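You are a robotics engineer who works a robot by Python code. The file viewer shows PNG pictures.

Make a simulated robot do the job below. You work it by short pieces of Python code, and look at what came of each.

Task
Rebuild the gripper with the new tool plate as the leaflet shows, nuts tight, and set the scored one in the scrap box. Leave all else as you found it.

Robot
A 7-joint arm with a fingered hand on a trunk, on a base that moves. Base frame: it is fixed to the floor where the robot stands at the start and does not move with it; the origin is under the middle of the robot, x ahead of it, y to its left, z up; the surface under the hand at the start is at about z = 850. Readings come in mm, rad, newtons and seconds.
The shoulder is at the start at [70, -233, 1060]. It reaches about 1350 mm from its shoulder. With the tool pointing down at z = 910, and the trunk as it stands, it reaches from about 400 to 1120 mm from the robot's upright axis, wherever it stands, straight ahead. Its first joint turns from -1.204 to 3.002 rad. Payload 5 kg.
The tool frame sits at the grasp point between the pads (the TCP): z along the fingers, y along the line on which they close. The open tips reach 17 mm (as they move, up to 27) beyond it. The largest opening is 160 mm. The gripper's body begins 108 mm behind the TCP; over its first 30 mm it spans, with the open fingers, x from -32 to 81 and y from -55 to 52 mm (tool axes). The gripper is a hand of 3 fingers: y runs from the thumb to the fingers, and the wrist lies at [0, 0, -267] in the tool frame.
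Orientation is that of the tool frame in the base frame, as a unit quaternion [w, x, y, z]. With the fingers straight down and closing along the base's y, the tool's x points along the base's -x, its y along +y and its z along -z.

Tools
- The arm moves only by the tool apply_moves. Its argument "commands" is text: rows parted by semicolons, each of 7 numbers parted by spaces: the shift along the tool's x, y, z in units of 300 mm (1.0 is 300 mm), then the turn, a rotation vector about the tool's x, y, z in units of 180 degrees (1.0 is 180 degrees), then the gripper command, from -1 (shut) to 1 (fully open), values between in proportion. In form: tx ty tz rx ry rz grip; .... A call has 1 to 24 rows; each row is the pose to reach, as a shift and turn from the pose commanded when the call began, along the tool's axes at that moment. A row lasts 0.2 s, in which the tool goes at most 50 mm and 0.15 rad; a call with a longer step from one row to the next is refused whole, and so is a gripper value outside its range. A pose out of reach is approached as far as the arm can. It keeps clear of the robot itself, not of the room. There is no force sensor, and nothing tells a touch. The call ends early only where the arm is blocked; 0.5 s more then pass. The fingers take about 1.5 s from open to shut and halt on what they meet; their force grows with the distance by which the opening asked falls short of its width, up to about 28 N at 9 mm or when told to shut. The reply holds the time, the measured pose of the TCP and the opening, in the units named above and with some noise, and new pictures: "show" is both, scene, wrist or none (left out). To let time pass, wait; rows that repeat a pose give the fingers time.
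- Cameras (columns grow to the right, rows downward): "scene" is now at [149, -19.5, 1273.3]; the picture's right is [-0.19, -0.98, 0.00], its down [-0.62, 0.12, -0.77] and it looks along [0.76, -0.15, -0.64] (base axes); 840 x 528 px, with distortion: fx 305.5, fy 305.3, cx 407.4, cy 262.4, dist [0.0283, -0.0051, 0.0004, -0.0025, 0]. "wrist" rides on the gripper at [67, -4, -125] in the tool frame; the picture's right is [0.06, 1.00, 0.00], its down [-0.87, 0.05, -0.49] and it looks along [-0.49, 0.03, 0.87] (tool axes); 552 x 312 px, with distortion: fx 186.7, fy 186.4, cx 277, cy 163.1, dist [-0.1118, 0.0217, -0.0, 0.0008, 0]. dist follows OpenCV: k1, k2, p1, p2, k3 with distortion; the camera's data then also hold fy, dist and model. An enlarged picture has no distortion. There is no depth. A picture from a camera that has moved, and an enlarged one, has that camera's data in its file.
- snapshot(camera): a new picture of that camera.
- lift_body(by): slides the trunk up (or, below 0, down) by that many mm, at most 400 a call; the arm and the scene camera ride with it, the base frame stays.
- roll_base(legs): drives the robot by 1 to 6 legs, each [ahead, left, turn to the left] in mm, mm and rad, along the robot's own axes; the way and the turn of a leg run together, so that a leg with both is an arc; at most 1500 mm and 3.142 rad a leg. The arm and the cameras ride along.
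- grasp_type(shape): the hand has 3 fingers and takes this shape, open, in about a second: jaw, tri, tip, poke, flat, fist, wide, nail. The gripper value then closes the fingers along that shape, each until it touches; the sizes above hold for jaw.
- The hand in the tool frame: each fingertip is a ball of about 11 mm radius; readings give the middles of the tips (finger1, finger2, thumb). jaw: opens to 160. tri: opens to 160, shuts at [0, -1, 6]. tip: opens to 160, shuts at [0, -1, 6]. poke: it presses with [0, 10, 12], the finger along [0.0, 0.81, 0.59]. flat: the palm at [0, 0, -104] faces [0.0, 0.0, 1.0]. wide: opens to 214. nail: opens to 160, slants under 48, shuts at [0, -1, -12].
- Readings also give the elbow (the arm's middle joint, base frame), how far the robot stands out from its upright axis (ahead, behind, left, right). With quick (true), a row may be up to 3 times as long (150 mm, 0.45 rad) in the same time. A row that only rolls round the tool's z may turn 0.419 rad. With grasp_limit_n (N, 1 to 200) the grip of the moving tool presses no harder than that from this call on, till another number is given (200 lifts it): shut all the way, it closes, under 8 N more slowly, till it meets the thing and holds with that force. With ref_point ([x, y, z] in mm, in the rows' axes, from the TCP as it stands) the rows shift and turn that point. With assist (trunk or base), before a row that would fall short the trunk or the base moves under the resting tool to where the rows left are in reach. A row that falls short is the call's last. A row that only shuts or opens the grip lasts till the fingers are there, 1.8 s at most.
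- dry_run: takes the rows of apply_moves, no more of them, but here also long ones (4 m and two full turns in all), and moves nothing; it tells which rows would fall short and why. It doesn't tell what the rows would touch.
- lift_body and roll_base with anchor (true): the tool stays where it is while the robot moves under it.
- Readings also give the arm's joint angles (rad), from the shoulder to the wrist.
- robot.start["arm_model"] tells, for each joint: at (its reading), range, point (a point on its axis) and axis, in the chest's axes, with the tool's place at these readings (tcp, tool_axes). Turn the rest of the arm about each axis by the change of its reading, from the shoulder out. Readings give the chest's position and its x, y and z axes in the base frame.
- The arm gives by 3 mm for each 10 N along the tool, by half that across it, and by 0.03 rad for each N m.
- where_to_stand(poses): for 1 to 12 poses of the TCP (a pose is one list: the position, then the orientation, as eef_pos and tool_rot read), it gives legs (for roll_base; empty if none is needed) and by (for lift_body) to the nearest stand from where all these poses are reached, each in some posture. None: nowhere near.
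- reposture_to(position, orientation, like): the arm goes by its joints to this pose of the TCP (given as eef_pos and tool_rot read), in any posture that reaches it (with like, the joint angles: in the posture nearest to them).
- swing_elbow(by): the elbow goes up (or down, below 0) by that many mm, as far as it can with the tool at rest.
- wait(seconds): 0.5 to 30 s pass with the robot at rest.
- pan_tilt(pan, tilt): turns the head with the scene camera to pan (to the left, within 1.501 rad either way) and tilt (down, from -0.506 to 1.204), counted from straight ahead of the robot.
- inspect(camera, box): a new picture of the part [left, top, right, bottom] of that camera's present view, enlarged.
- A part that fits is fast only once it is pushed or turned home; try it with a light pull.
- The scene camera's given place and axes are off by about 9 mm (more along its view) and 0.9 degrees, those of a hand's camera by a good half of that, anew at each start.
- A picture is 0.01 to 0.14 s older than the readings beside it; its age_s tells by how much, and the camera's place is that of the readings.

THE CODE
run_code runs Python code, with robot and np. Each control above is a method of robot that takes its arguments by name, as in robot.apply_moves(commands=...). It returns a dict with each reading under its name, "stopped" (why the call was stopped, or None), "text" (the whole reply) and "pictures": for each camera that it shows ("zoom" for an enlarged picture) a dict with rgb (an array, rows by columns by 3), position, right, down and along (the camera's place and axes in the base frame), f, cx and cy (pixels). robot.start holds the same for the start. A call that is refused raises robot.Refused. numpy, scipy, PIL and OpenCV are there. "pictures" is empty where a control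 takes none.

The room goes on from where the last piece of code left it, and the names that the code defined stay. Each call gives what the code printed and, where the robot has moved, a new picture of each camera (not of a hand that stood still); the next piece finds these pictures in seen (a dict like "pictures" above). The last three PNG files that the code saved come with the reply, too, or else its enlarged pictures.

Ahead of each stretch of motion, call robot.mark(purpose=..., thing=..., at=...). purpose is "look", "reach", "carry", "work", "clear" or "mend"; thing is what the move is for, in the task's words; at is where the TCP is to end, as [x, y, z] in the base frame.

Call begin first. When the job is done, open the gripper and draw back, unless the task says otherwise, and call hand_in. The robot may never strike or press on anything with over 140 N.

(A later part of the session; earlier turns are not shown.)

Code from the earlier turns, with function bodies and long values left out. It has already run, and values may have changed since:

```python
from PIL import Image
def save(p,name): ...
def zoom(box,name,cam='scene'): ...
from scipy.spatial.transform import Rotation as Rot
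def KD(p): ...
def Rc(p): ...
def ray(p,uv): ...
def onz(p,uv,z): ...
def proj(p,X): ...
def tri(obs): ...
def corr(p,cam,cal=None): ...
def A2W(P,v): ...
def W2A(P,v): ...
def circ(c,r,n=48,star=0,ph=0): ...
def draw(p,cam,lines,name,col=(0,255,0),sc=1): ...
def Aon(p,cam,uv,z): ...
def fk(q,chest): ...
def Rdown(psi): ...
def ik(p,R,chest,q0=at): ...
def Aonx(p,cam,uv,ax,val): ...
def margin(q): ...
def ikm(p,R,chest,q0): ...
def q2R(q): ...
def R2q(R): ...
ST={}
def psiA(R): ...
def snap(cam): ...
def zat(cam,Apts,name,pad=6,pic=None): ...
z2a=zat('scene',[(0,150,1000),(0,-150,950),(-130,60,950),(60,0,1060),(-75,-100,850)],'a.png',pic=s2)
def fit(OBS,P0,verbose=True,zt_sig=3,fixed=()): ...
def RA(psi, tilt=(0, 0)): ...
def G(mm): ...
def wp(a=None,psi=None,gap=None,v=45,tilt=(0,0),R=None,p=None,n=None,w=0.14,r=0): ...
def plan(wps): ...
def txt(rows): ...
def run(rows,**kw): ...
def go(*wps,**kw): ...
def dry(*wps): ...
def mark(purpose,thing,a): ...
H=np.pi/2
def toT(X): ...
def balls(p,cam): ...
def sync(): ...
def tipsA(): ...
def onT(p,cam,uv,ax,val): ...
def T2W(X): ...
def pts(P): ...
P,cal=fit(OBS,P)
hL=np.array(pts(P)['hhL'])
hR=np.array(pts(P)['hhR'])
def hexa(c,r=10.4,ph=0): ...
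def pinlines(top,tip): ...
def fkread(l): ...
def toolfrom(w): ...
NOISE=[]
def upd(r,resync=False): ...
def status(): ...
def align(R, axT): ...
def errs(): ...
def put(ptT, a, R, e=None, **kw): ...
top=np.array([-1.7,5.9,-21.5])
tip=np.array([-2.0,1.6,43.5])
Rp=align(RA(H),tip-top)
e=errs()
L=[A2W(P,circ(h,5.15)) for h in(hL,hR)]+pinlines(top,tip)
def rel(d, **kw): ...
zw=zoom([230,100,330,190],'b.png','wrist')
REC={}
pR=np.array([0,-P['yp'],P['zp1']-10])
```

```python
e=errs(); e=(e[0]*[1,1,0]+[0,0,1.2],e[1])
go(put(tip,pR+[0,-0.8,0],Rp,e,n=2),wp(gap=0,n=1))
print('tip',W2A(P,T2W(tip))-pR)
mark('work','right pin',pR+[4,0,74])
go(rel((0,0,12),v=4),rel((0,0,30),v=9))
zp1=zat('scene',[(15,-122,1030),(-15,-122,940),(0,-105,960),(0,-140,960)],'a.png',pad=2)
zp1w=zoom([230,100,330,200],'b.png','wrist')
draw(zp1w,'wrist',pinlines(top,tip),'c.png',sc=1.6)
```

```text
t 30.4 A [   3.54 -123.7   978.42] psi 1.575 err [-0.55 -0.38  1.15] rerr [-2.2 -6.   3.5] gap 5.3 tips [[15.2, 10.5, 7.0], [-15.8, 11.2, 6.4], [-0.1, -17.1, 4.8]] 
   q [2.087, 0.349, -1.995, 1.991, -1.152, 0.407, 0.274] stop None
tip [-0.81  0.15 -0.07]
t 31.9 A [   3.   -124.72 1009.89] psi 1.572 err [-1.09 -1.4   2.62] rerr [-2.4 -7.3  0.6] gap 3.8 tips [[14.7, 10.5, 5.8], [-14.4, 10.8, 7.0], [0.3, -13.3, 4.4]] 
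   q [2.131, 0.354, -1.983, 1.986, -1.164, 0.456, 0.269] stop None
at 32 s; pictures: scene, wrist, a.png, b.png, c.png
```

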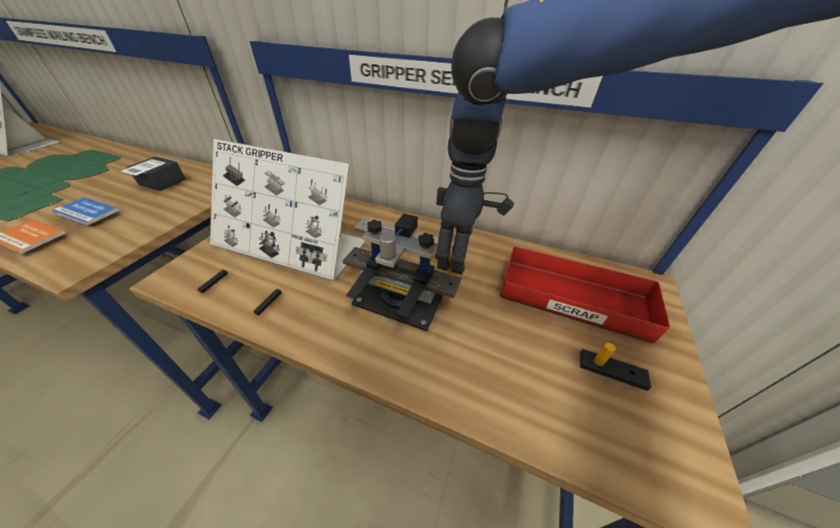

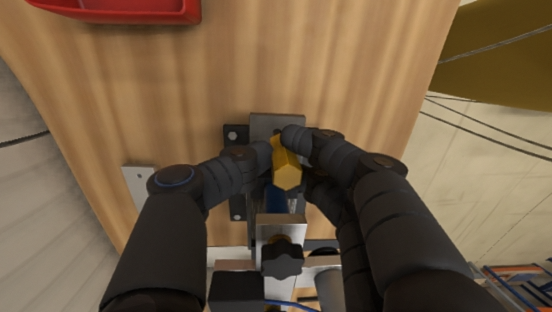

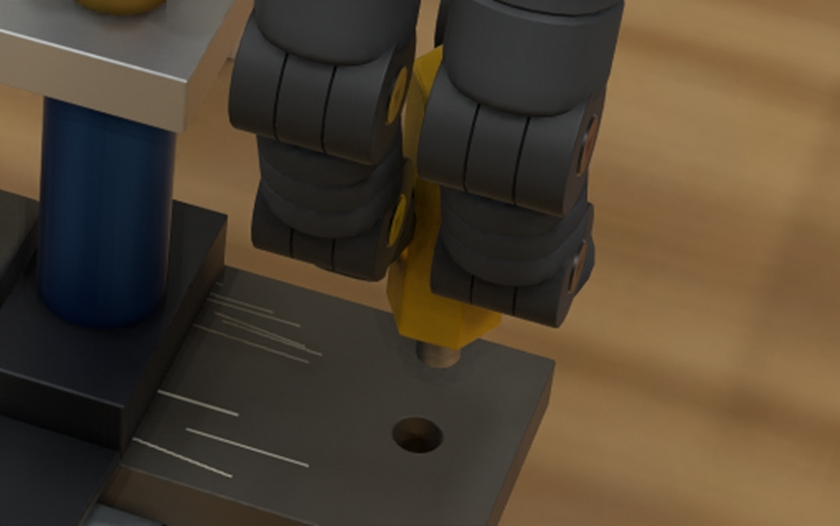

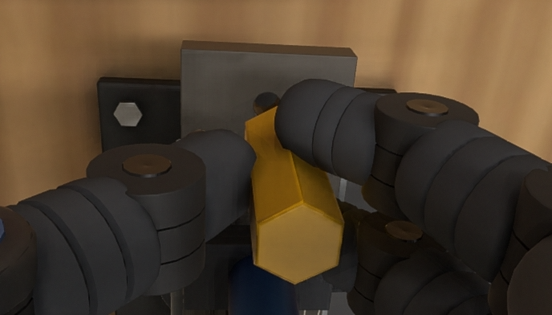

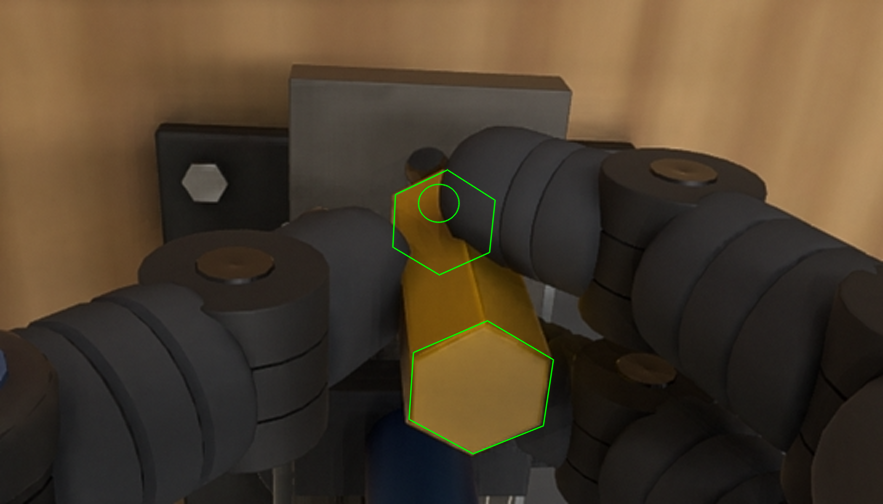

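```python
print(onT(zp1,'scene',(438,356),2,43.5))
top=np.array([-2.0,5.7,-21.5]);tip=np.array([-1.9,1.4,43.5])
c0=W2A(P,REC['holdL']['cp'])+(hR-hL)+[0,0.3,0]
mark('carry','right pin',c0)
go(wp((0,-200,1025),r=30),wp(c0+[0,0,100],R=REC['holdL']['cR'],r=40),wp(c0+[0,0,25],v=28),wp(c0+[0,0,12.5],v=7))
print('tip',W2A(P,T2W(tip))-hR)
za=zat('scene',[hR+(25,0,45),hR+(-25,0,-10),hR+(0,25,0),hR+(0,-25,0)],'a.png',pad=2)
zw=zoom([230,70,330,190],'b.png','wrist')
L=[A2W(P,circ(h,5.15)) for h in(hL,hR)]+pinlines(top,tip)+[A2W(P,[pts(P)[k] for k in('hFL','hFR','hBR','hBL','hFL')])]
draw(zw,'wrist',L,'c.png',sc=1.6)
```

```text
[-0.92  0.14 43.5 ]
t 35.3 A [  -4.43 -511.95  910.35] psi 1.573 err [ 0.15 -1.63  2.31] rerr [ 0.2 -1.3 -2.3] gap 3.8 tips [[14.7, 10.5, 5.8], [-15.0, 9.8, 6.0], [0.3, -13.3, 4.4]] 
   q [2.22, 1.045, -2.295, 2.272, -1.29, 0.204, -0.209] stop None
tip [ 2.52 -0.89  3.4 ]
at 35 s; pictures: scene, wrist, a.png, b.png, c.png
```

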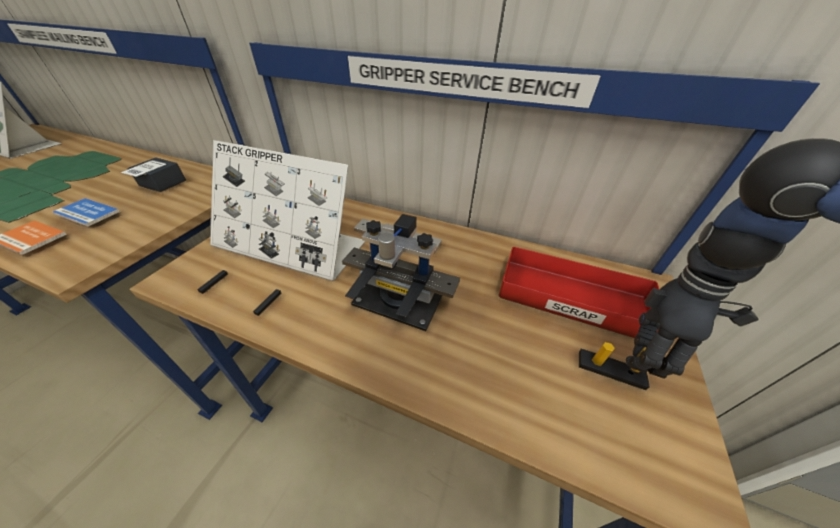

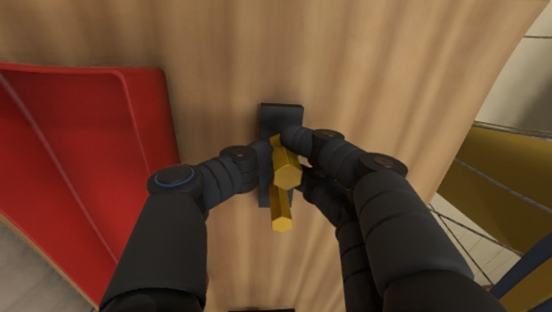

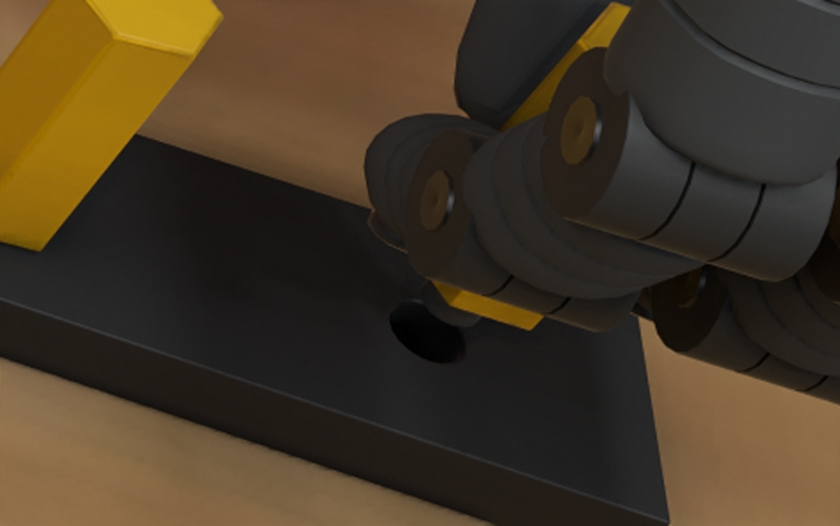

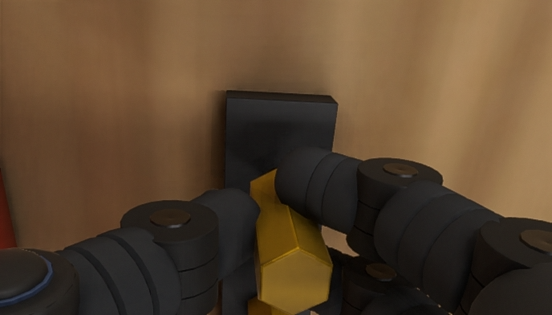

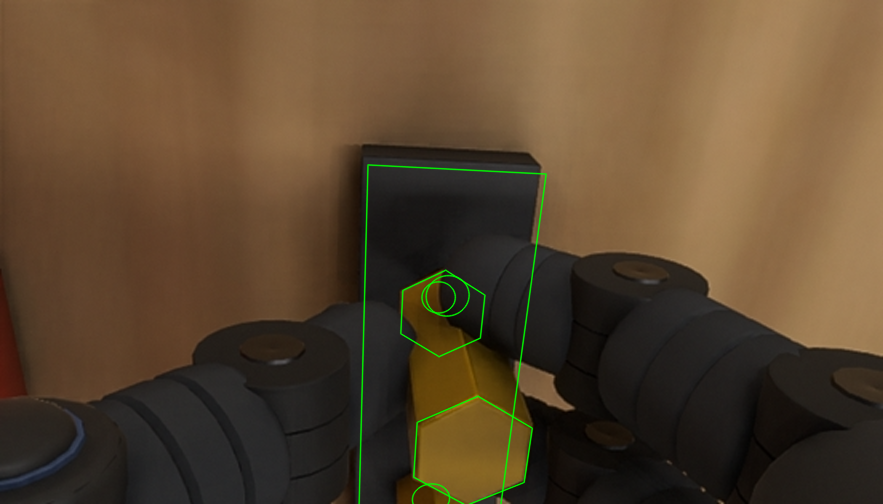

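```python
print(np.array(NOISE))
upd(ST['r']);status()
za=zat('scene',[hR+(25,0,45),hR+(-25,0,-10),hR+(0,25,0),hR+(0,-25,0)],'a.png',pad=2)
zw=zoom([240,90,320,150],'b.png','wrist')
L=[A2W(P,circ(h,5.15)) for h in(hL,hR)]+pinlines(top,tip)+[A2W(P,[pts(P)[k] for k in('hFL','hFR','hBR','hBL','hFL')])]
draw(zw,'wrist',L,'c.png',sc=1.6);draw(za,'scene',L,'a.png')
```

```text
[[ 0.62 -0.67 -0.1   0.14 -0.08 -1.36]
 [-0.33 -0.98  0.27 -2.07 -0.91  1.47]
 [-0.67 -0.23  0.29 -0.73  2.98  0.84]
 [-0.75 -0.22  0.2  -0.56  3.1   0.86]
 [ 0.29  0.71  1.95 -1.59  1.73 -1.8 ]
 [ 0.13  0.32  0.44 -0.32  0.22 -0.02]
 [-0.25  0.77  0.44 -1.59  0.17 -1.61]
 [-1.23  0.73 -0.01 -1.56  1.84  1.32]]
t 35.3 A [  -4.43 -511.95  910.35] psi 1.573 err [ 0.15 -1.63  2.31] rerr [ 0.2 -1.3 -2.3] gap 3.8 tips [[14.7, 10.5, 5.8], [-15.0, 9.8, 6.0], [0.3, -13.3, 4.4]] 
   q [2.22, 1.045, -2.295, 2.272, -1.29, 0.204, -0.209] stop None
at 35 s; pictures: b.png, c.png, a.png
```

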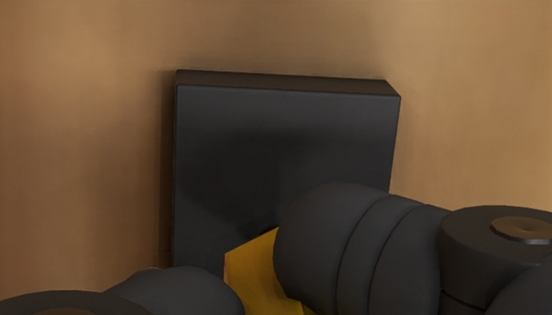

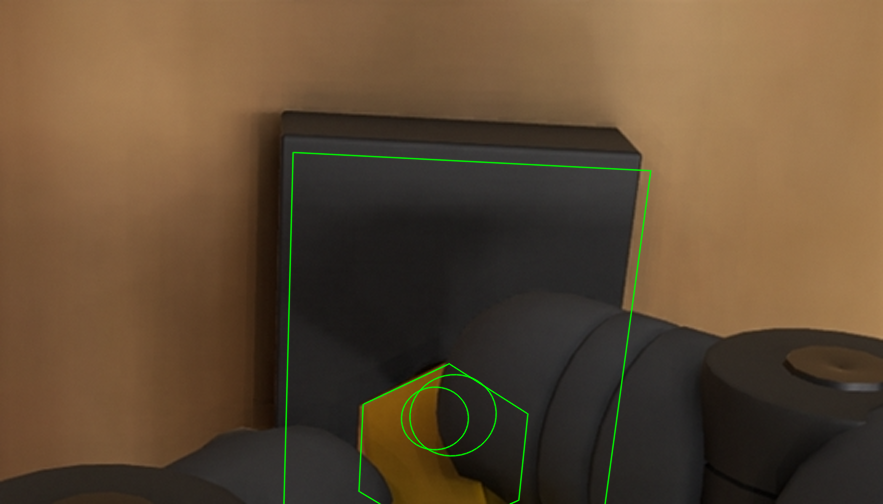

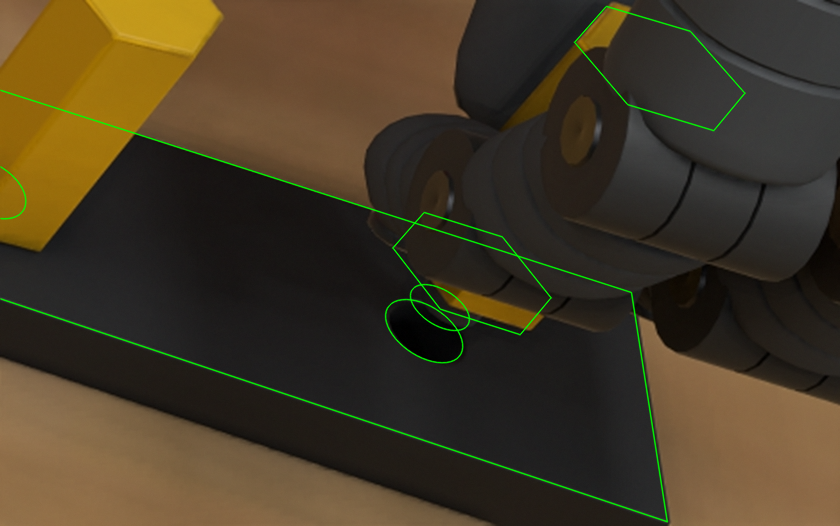

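```python
go(rel((-1.3,0.2,-2.5),n=1),rel((-1.4,0.3,-13.5),n=4))
print('tip',W2A(P,T2W(tip))-hR)
za=zat('scene',[hR+(25,0,45),hR+(-25,0,-10),hR+(0,25,0),hR+(0,-25,0)],'a.png',pad=2)
zw=zoom([230,80,330,200],'b.png','wrist')
L=[A2W(P,circ(h,5.15)) for h in(hL,hR)]+pinlines(top,tip)+[A2W(P,[pts(P)[k] for k in('hFL','hFR','hBR','hBL','hFL')])]
draw(zw,'wrist',L,'b.png',sc=1.6);draw(za,'scene',L,'a.png')
```

```text
t 36.7 A [  -6.48 -511.21  896.65] psi 1.572 err [-0.49 -1.19  2.11] rerr [ 1.6 -0.3 -3.1] gap 3.8 tips [[14.7, 10.5, 5.8], [-15.0, 9.8, 6.0], [0.3, -13.3, 4.4]] 
   q [2.192, 1.047, -2.299, 2.272, -1.276, 0.178, -0.206] stop None
tip [  0.43  -0.09 -10.29]
at 37 s; pictures: scene, wrist, b.png, a.png
```

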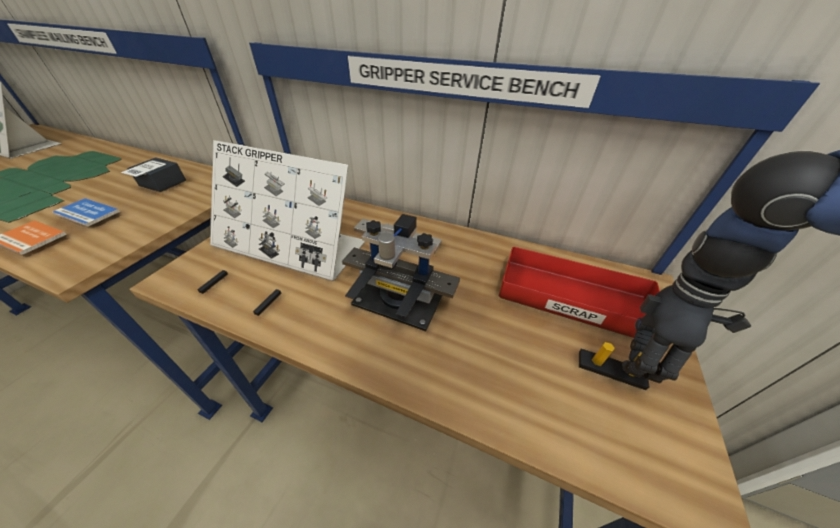

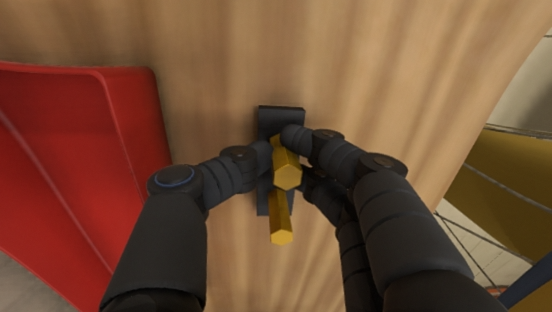

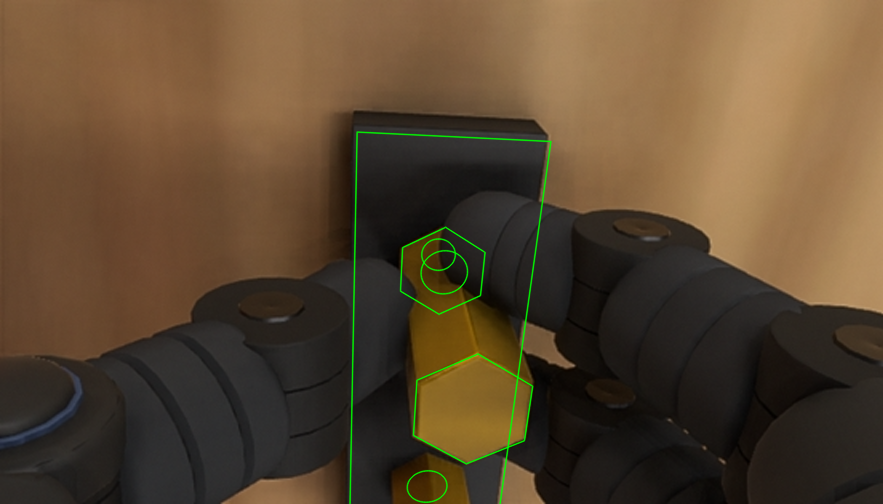

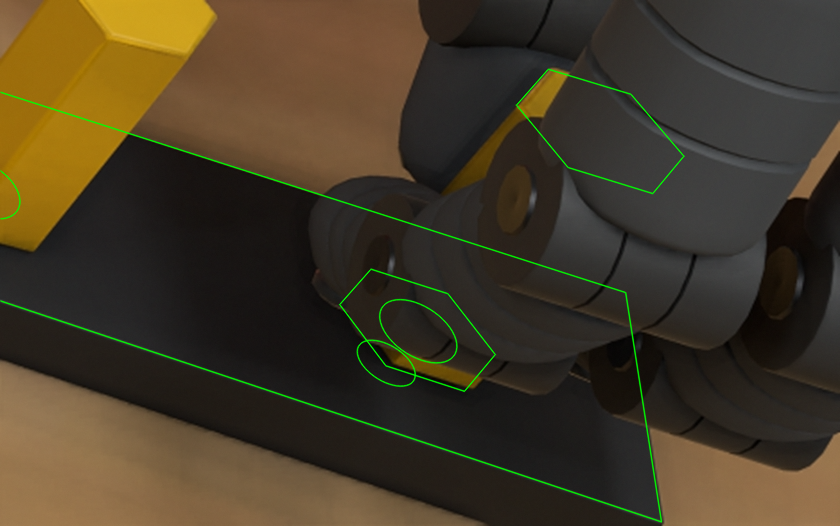

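```python
print('DIP f1',onT(zw,'wrist',(400.6,143),0,27.6),'thumb',onT(zw,'wrist',(170,191),0,12.3))
REC['holdR']=dict(cp=ST['cp'].copy(),cR=ST['cR'].copy(),p=ST['p'].copy(),R=ST['R'].copy())
mark('clear','right pin',hR+[3,0,100])
go(wp(gap=34,n=1))
nR=np.array([0,-P['s'],0.]); nL=np.array([0,P['s'],0.])
D=np.radians
mark('reach','right nut',nR+[0,0,1057])
go(rel((0,0,45),v=22),wp((-7,-480,1010),r=50),wp(nR+[0,-50,1125],D(30),r=35),wp(nR+[0,0,1100],v=30),wp(nR+[0,0,1082],v=12))
za=zat('scene',[(60,0,1080),(-70,0,1030),(0,-110,1020),(0,-60,1130)],'a.png',pad=2)
zw=zoom([190,90,370,230],'b.png','wrist')
def knob(c,ph=np.pi/6): return circ(c,17,star=3,ph=ph,n=72)
draw(zw,'wrist',[A2W(P,knob(nR+[0,0,P['zk']]))]+balls(zw,'wrist'),'c.png',sc=1.6)
zh_=zat('scene',[hL+(25,25,65),hL+(-25,25,-10),hR+(0,-35,60),hR+(-25,-35,-10)],'d.png',pad=2)
```

```text
DIP f1 [ 27.6   28.39 -15.87] thumb [ 12.3  -25.93 -16.92]
t 37.6 A [  -6.45 -511.13  896.94] psi 1.572 err [-0.46 -1.11  2.4 ] rerr [ 1.5 -0.7 -3.1] gap 38.4 tips [[14.7, 29.1, 5.8], [-15.0, 29.2, 5.6], [0.2, -29.5, 4.9]] 
   q [2.194, 1.047, -2.297, 2.272, -1.276, 0.178, -0.206] stop None
t 41.8 A [  -0.64  -59.38 1082.8 ] psi 0.524 err [-0.64  0.7   0.8 ] rerr [0.3 0.1 0.4] gap 35.8 tips [[14.3, 27.8, 6.1], [-14.3, 28.2, 6.3], [-0.1, -29.0, 5.0]] 
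   q [2.227, 0.246, -1.941, 1.906, -1.175, 0.532, 1.36] stop None
at 42 s; pictures: scene, wrist, b.png, c.png, d.png
```

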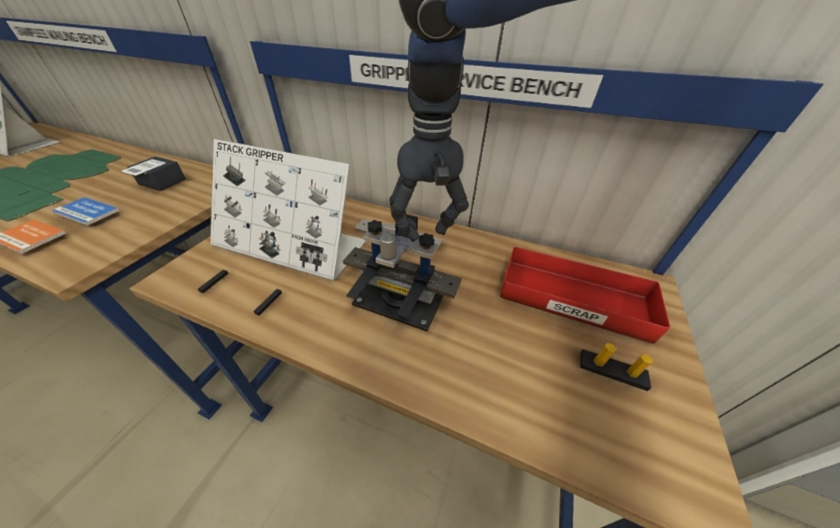

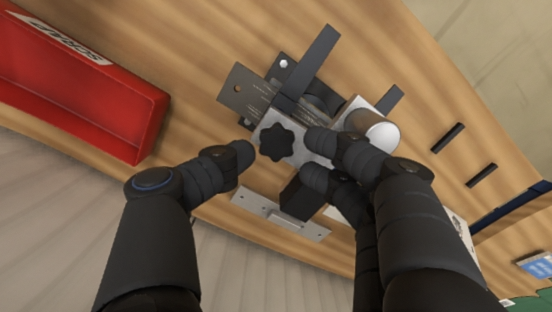

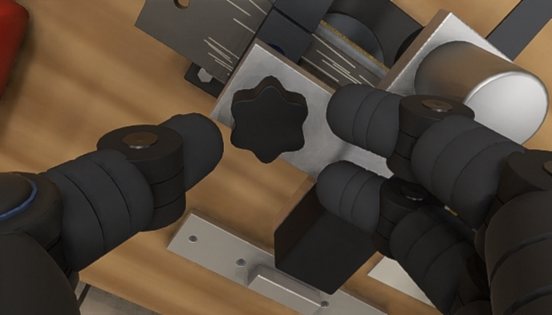

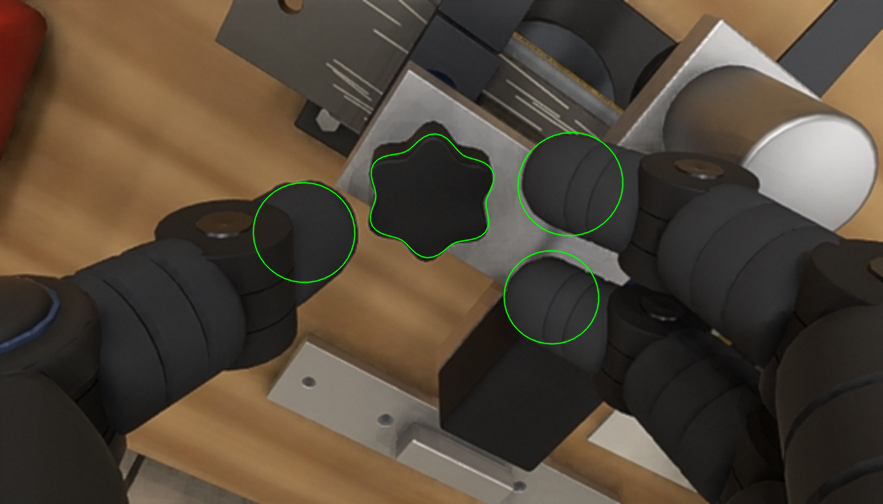

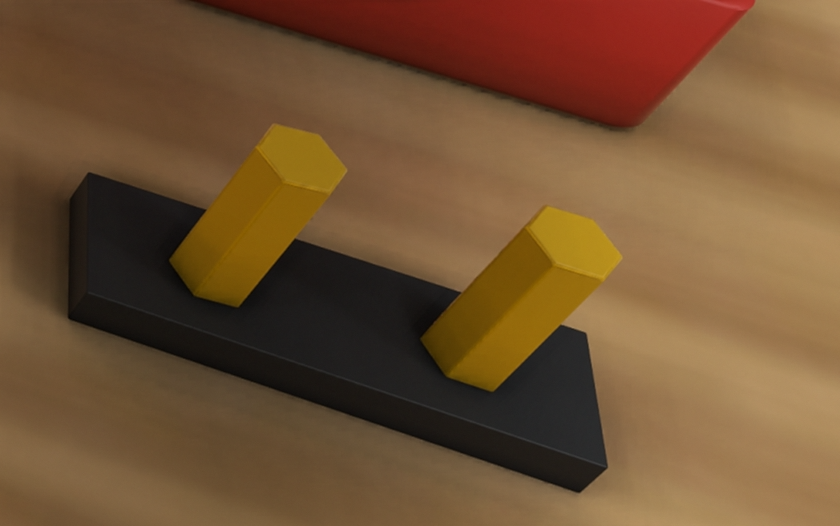

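View /workdir/runs/start0/a.png

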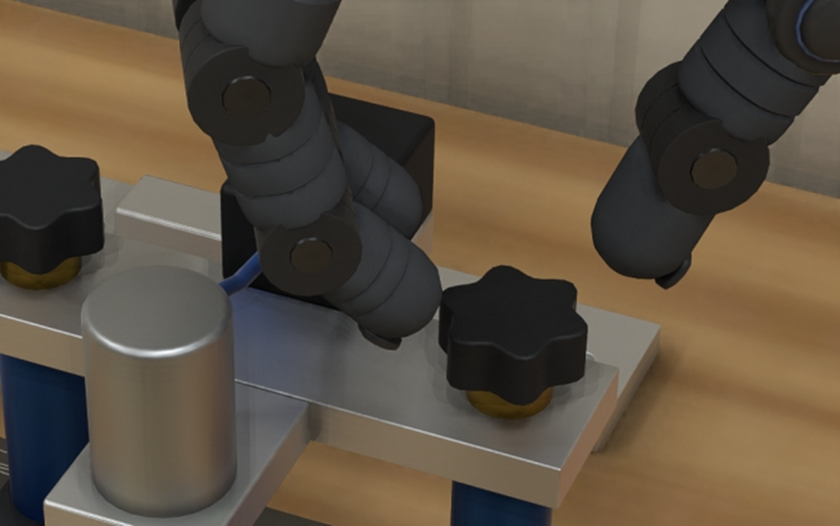

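```python
for n,a,b in [('f1 DIP',(311,256),(zw,(436,104))),('th DIP',(714,169),(zw,(141,139))),('f1 PIP',(247,96),None)]:
    if b: X,e=tri([(corr(za,'scene'),a),(corr(b[0],'wrist'),b[1])]); print(n,toT(X),e)
    else: print(n,onT(za,'scene',a,0,27.6))
print('nail',onT(za,'scene',(399,349),0,15),onT(za,'scene',(668,289),0,0))
def handpts(yf,yt):
    S=[]
    for x in(15,-15):
        t=np.array([x,yf,6.]);d=t+[0,19.5,-17];pp=d+[0,15,-41]
        S+=[(t+(d-t)*k,11+k) for k in np.linspace(0,1,6)]+[(d+(pp-d)*k,12) for k in np.linspace(0,1,8)]
    t=np.array([0,-yt,5.]);d=t+[0,-13,-21];pp=d+[0,-31,-28]
    S+=[(t+(d-t)*k,11+k) for k in np.linspace(0,1,6)]+[(d+(pp-d)*k,12) for k in np.linspace(0,1,8)]
    return np.array([s[0] for s in S]),np.array([s[1] for s in S])
def clr(a,psi,yf,yt):
    X,rr=handpts(yf,yt); XA=np.array(a)+X@Rdown(psi).T
    lo=np.array([13.3,-17.3,1020]);hi=np.array([60.2,17.3,1059])
    dv=np.linalg.norm(np.maximum(0,np.maximum(lo-XA,XA-hi)),axis=1)-rr
    dc=np.hypot(np.maximum(0,np.hypot(XA[:,0]+53,XA[:,1])-16),np.maximum(0,XA[:,2]-1073))-rr
    return min(dv.min(),dc.min())
ps=np.arange(-60,290,15); print('psi   ',ps)
for nm,n in(('R',nR),('L',nL)):
    for lab,z,yf,yt in(('shut',1057,22,24),('open',1057,27,28),('open+12',1069,27,28)):
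        print(nm,lab,np.array([clr(n+[0,0,z],D(p),yf,yt) for p in ps]).round().astype(int))
```

```text
f1 DIP [25.38 46.98 -9.85] [0.04350931840191353, 0.04350931840198649]
th DIP [ 11.21 -39.71 -15.15] [0.050744648358070826, 0.05074464835809404]
f1 PIP [ 27.6  59.7 -50.8]
nail [15.   26.78 24.05] [  0.   -35.55  24.19]
psi    [-60 -45 -30 -15   0  15  30  45  60  75  90 105 120 135 150 165 180 195 210 225 240 255 270 285]
R shut [ 1 -4 -2 -1 -4 -2  6  9  5  9 18 23 16  9  4  3  7 14  8  7 11 21 16  8]
R open [-2 -6 -4 -4 -7 -2  2  4  1  6 17 22 14  7  1 -1  4 13  6  4  9 20 16  6]
R open+12 [ 5  2  4  5  2  2  6  8  5  9 18 25 18 12  7  6  9 15 14 13 17 25 17 10]
L shut [11  7  8 14  7  3  4  9 16 23 18  9  5  9  6 -2 -4 -1 -2 -4  1  8 16 21]
L open [ 9  4  6 13  4 -1  1  7 14 22 17  6  1  4  2 -2 -7 -4 -4 -6 -2  6 16 20]
L open+12 [17 13 14 15  9  6  7 12 18 25 18  9  5  8  6  2  2  5  4  2  5 10 17 25]
at 42 s; pictures: none, as the robot has not moved
```

```python
ncR=nR+[0.5,-0.5,0]
go(wp(ncR+[0,0,1065],gap=33,v=17),wp(ncR+[0,0,1056.5],v=9),wp(gap=0,n=1),wp(n=1))
print(tipsA())
zw=zoom([210,100,350,220],'b.png','wrist')
def rollrows(p,psi0,psi1,g,first=(0.12,0.28),step=0.415,last=()):
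    sg=np.sign(psi1-psi0); tot=abs(psi1-psi0); rest=tot-sum(first)-sum(last); n=int(np.ceil(rest/step))
    a=np.cumsum(list(first)+[rest/n]*n+list(last))
    return [(np.array(p),RA(psi0+sg*x),g) for x in a]
mark('work','right nut',nR+[0,0,1057])
run(rollrows(ST['cp'],D(30),D(270),-1.0)); status(); print(tipsA())
za=zat('scene',[(40,-30,1080),(-40,-30,1030),(0,-110,1020),(0,-60,1100)],'a.png',pad=2)
zw=zoom([210,100,350,220],'c.png','wrist')
```

```text
t 44.3 A [  -0.61  -62.15 1058.25] psi 0.523 err [-1.11 -1.57  1.75] rerr [ 1.  -0.4 -0.6] gap 22.8 tips [[15.5, 20.7, 6.3], [-15.0, 20.8, 5.3], [0.1, -24.1, 5.7]] 
   q [2.194, 0.248, -1.95, 1.92, -1.164, 0.49, 1.37] stop None
[[ -24.37  -51.95 1051.96]
 [   2.    -36.63 1052.98]
 [  11.35  -83.07 1052.54]]
t 47.2 A [  -1.53  -58.63 1057.95] psi 4.711 err [-2.03  1.95  1.45] rerr [-4.8 -6.2 -1.7] gap 23.2 tips [[15.5, 20.7, 6.3], [-14.3, 20.1, 6.2], [-0.2, -22.9, 3.7]] 
   q [2.522, 0.037, -2.398, 1.96, -0.555, 0.634, -2.628] stop None
[[  19.24  -43.2  1051.7 ]
 [  18.58  -72.99 1051.94]
 [ -24.41  -58.81 1054.11]]
at 47 s; pictures: scene, wrist, b.png, a.png, c.png
```

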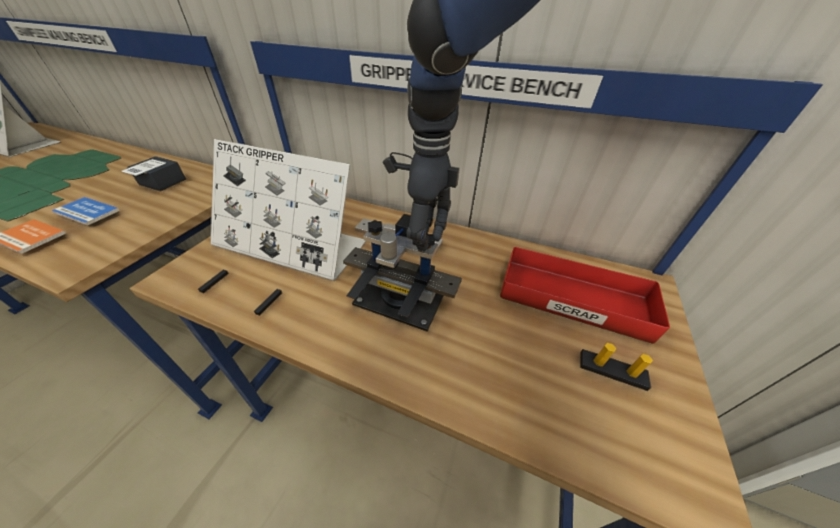

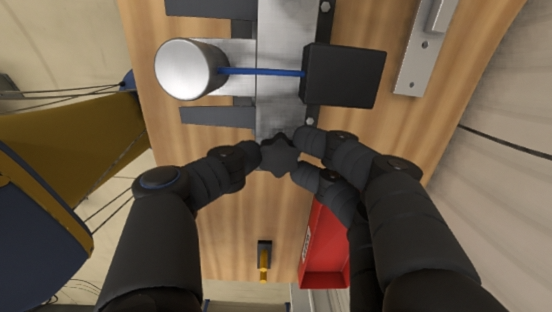

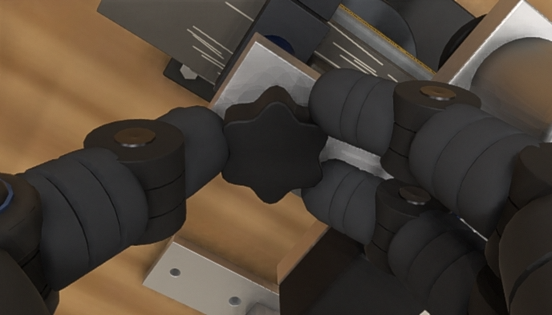

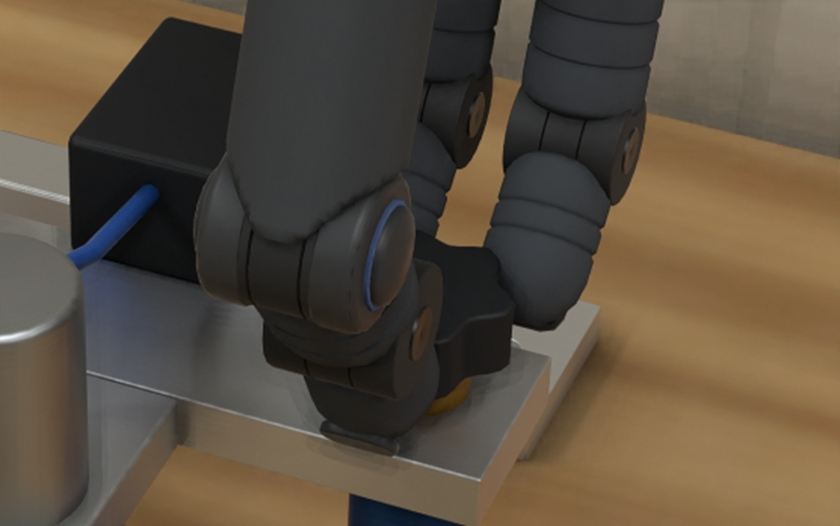

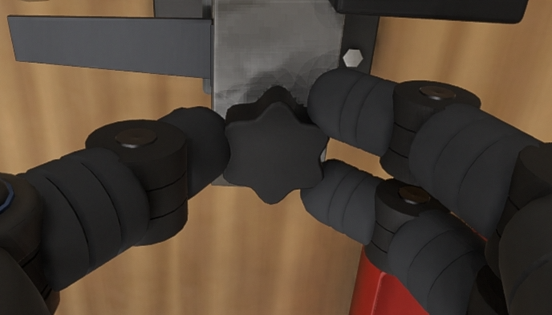

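```python
za=zat('scene',[(20,-40,1060),(-20,-40,1030),(0,-85,1025),(0,-60,1070)],'a.png',pad=1)
L=[A2W(P,circ(nR+[0,0,P['zb1']],10)),A2W(P,knob(nR+[0,0,P['zk']])),A2W(P,knob(nR+[0,0,P['zk']-14])),A2W(P,[pts(P)[k] for k in('brFLt','brFRt','brBRt')])]
draw(za,'scene',L,'b.png')
draw(z2a,'scene',L,'c.png')
im=Image.open('c.png').crop((440,80,620,200)).resize((840,560),Image.BICUBIC);im.save('c.png')
```

```text
at 47 s; pictures: a.png, b.png, c.png
```

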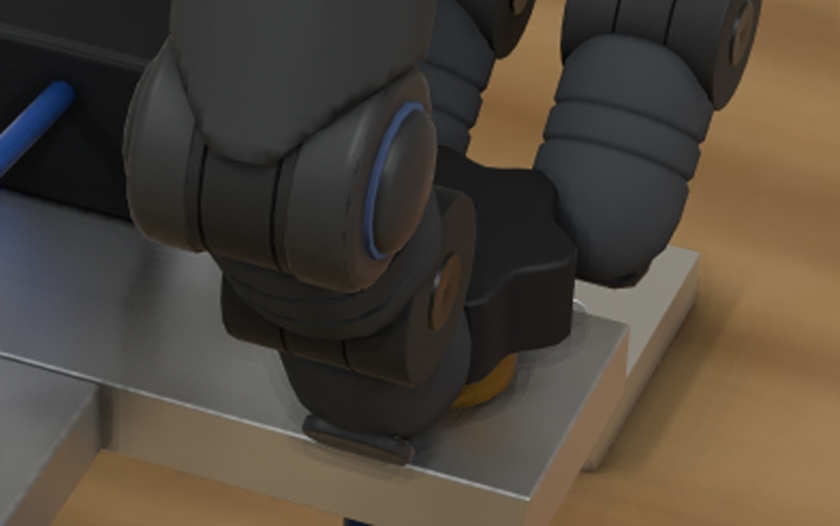

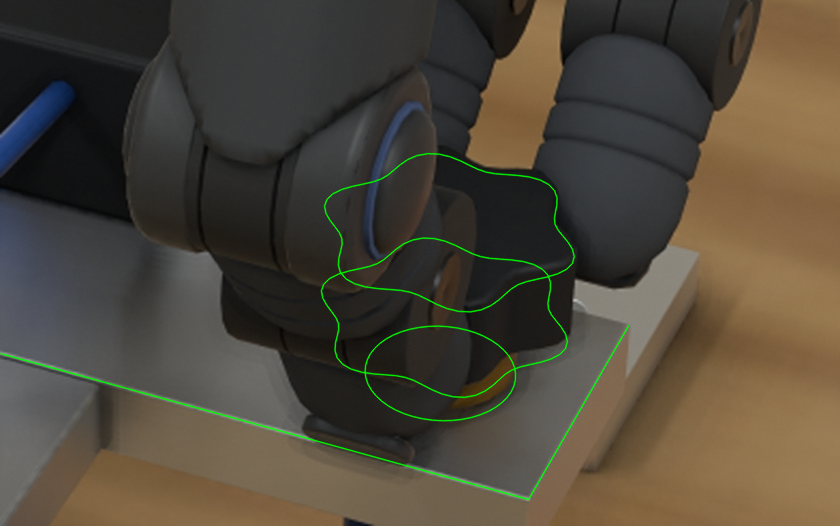

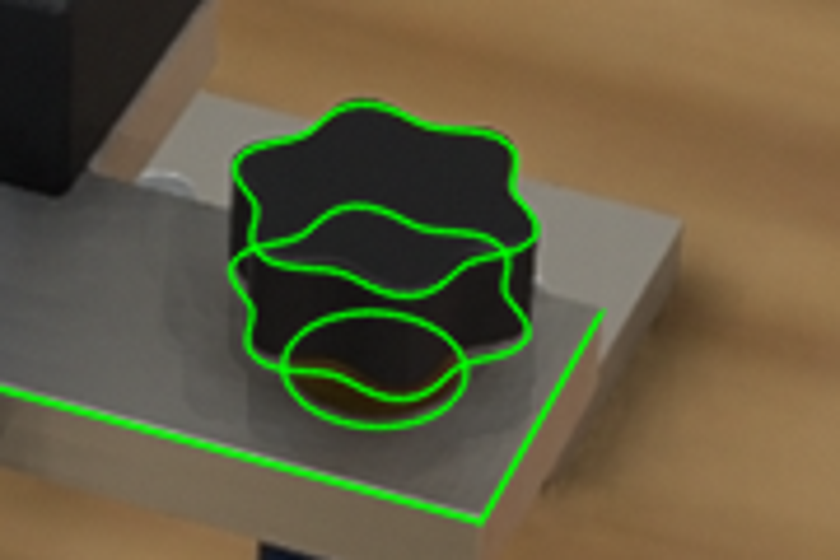

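```python
def rewind(c,z,psi0,psi1,gap=33,lift=11):
    g=G(gap); sg=np.sign(psi1-psi0); up=A2W(P,c+[0,0,z+lift]); dn=A2W(P,c+[0,0,z])
    rows=[(ST['cp'].copy(),ST['cR'].copy(),g),(up,RA(psi0+sg*.05),g)]
    rows+=rollrows(up,psi0+sg*.05,psi1-sg*.1,g,first=(.25,),last=(.3,))
    rows+=[((up+dn)/2,RA(psi1),g),(dn,RA(psi1),g),(dn,RA(psi1),-1.)]
    return rows
def nutpic(n,name,dzs=(0,)):
    z=zat('scene',[n+(20,20,1060),n+(-20,20,1030),n+(0,-25,1025),n+(0,0,1070)],name,pad=1)
    L=[A2W(P,circ(n+[0,0,P['zb1']],10))]+[A2W(P,knob(n+[0,0,P['zk']+d])) for d in dzs]
    draw(z,'scene',L,name); return z
mark('work','right nut',nR+[0,0,1059])
run(rewind(ncR,1057,D(270),D(30))); status()
rows=rollrows(ST['cp'],D(30),D(270),-1.0,first=(.2,))
rows+=[(ST['cp']+[0,0,3.5],RA(D(270)),-1.)]
run(rows); status()
zn2=nutpic(nR,'a.png',(2.5,))
```

```text
t 52.5 A [  -0.46  -59.43 1058.58] psi 0.522 err [-0.96  1.15  1.58] rerr [ 3.5 -0.9 -1.9] gap 24.7 tips [[15.5, 20.7, 6.3], [-15.0, 19.1, 6.4], [-0.4, -25.4, 3.9]] 
   q [2.155, 0.258, -1.901, 1.913, -1.216, 0.469, 1.358] stop None
t 55.5 A [  -0.85  -59.77 1059.66] psi 4.716 err [-1.35  0.81 -0.84] rerr [-0.7 -2.5  3.1] gap 23.1 tips [[15.5, 20.7, 6.3], [-15.1, 18.5, 6.6], [-0.2, -24.3, 4.5]] 
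   q [2.482, 0.082, -2.334, 1.957, -0.653, 0.621, -2.67] stop None
at 55 s; pictures: scene, wrist, a.png
```

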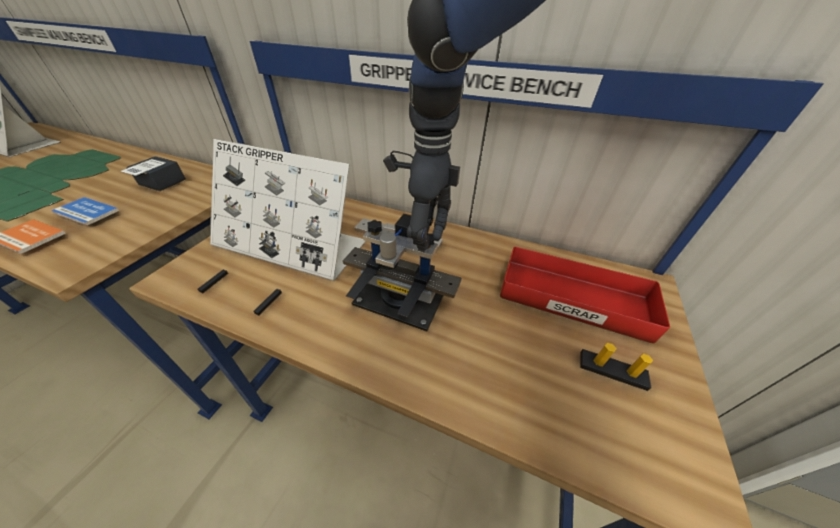

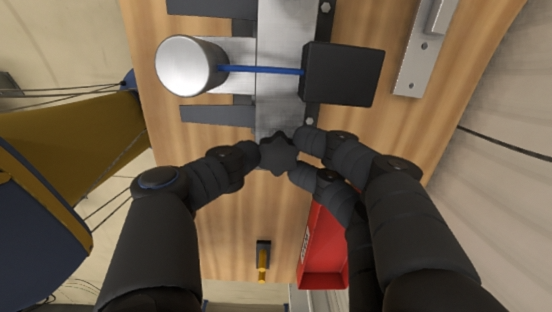

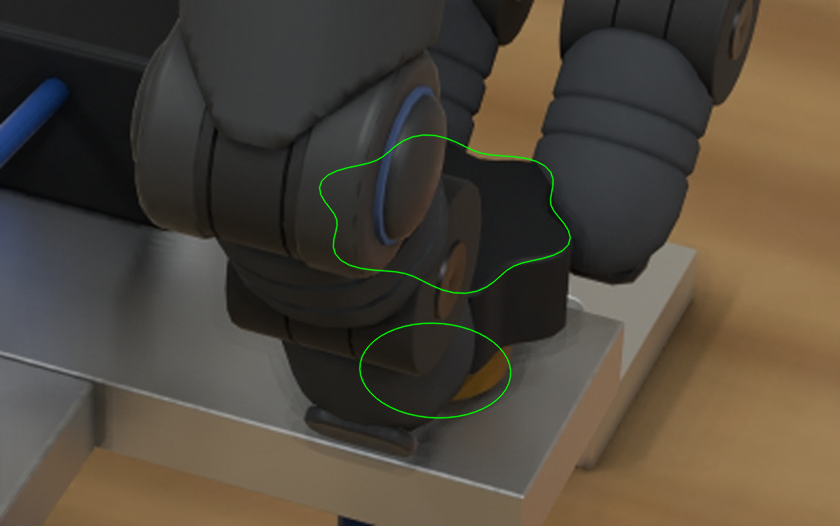

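```python
def stroke(c,z,p0,p1,pull=3.5):
    run(rewind(c,z,p1,p0)); z0=ST['p'][2]
    rows=rollrows(ST['cp'],p0,p1,-1.0,first=(.2,))+[(ST['cp']+[0,0,pull],RA(p1),-1.)]
    run(rows); status(); print('   rise',ST['p'][2]-z0); return ST['p'][2]-z0
nst=2
for k in range(2):
    d=stroke(ncR,1056+nst,D(30),D(270)); nst+=1
    zn=nutpic(nR,'ab'[k]+'.png',(nst,))
    if d>2.4: break
print(nst)
```

```text
t 63.5 A [   0.95  -60.45 1059.53] psi 4.712 err [ 0.45  0.13 -1.97] rerr [-7.8 -1.2 -0.6] gap 24.6 tips [[14.8, 18.1, 5.5], [-15.3, 18.6, 6.5], [-0.2, -24.9, 3.6]] 
   q [2.475, 0.084, -2.325, 1.951, -0.672, 0.625, -2.674] stop None
   rise 1.7525394557251275
t 71.5 A [  -0.76  -60.74 1061.81] psi 4.715 err [-1.26 -0.16 -0.69] rerr [-5.8 -4.7  2.2] gap 23.4 tips [[14.8, 18.1, 5.5], [-15.0, 19.2, 5.0], [0.5, -25.1, 4.4]] 
   q [2.478, 0.082, -2.325, 1.953, -0.667, 0.623, -2.674] stop None
   rise 1.8726217533671843
4
at 72 s; pictures: scene, wrist, a.png, b.png
```

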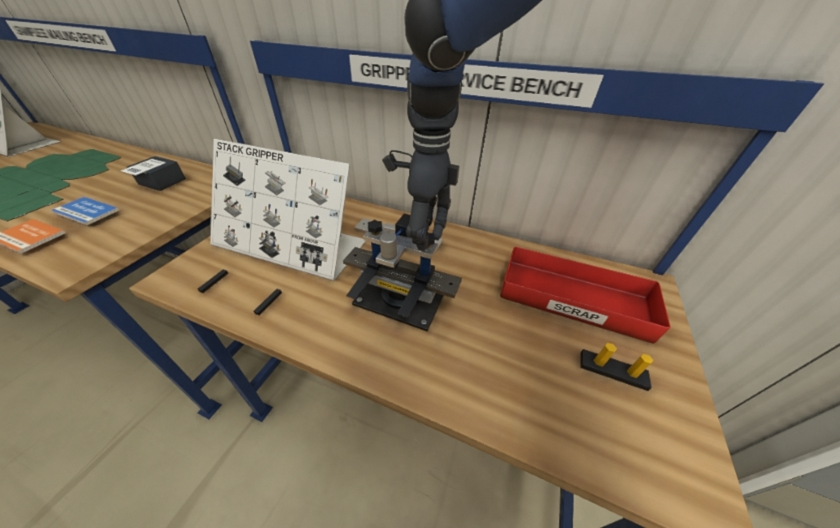

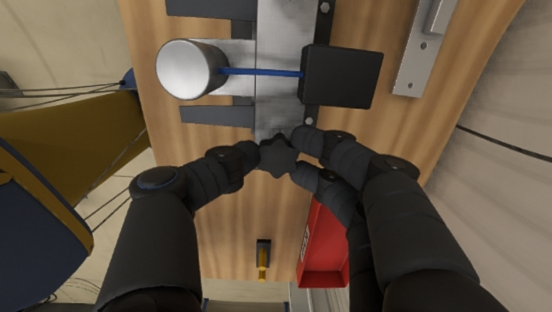

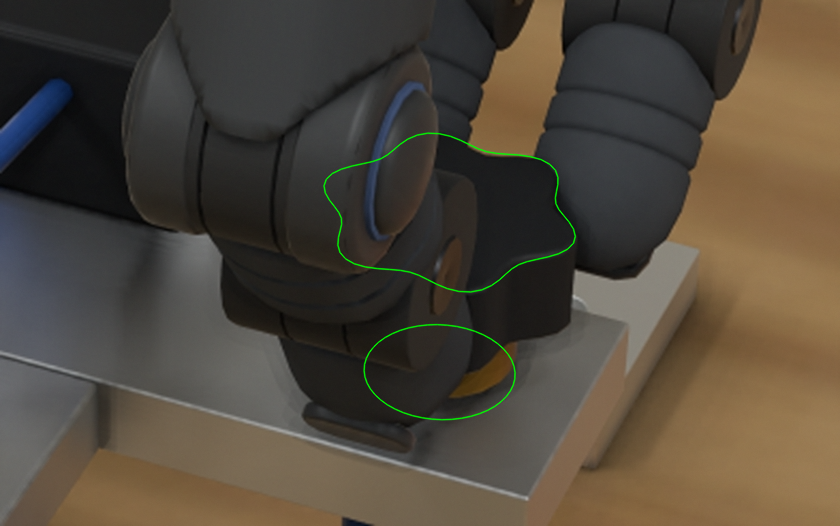

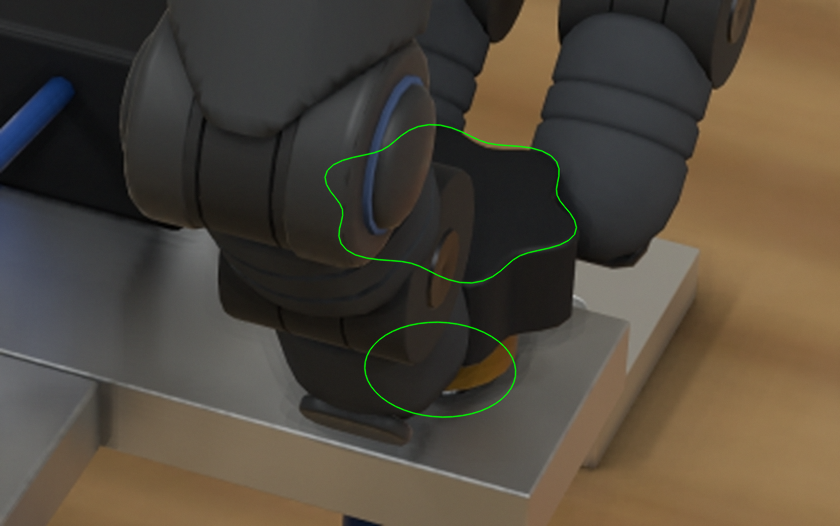

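```python
for k in range(2):
    d=stroke(ncR,1056+nst,D(30),D(270),pull=4.5); nst+=1
    zn=nutpic(nR,'ab'[k]+'.png',(nst,))
    if ST['p'][2]-ST['cp'][2]>-0.3: break
print(nst)
```

```text
t 80.0 A [  -0.09  -61.98 1063.57] psi 4.712 err [-0.59 -1.4  -0.93] rerr [-4.9 -8.1 -0.3] gap 24.7 tips [[14.5, 18.9, 6.4], [-14.5, 18.5, 6.9], [-0.6, -24.8, 4.4]] 
   q [2.477, 0.087, -2.32, 1.953, -0.675, 0.621, -2.674] stop None
   rise 2.2135431479139243
t 88.2 A [  -1.74  -60.19 1064.33] psi 4.716 err [-2.24  0.39 -1.17] rerr [-3.3 -2.2  3.8] gap 24.0 tips [[14.8, 18.8, 5.9], [-15.3, 21.0, 6.1], [-0.3, -24.2, 3.9]] 
   q [2.473, 0.094, -2.313, 1.953, -0.684, 0.625, -2.679] stop None
   rise 0.982280588374806
6
at 88 s; pictures: scene, wrist, a.png, b.png
```

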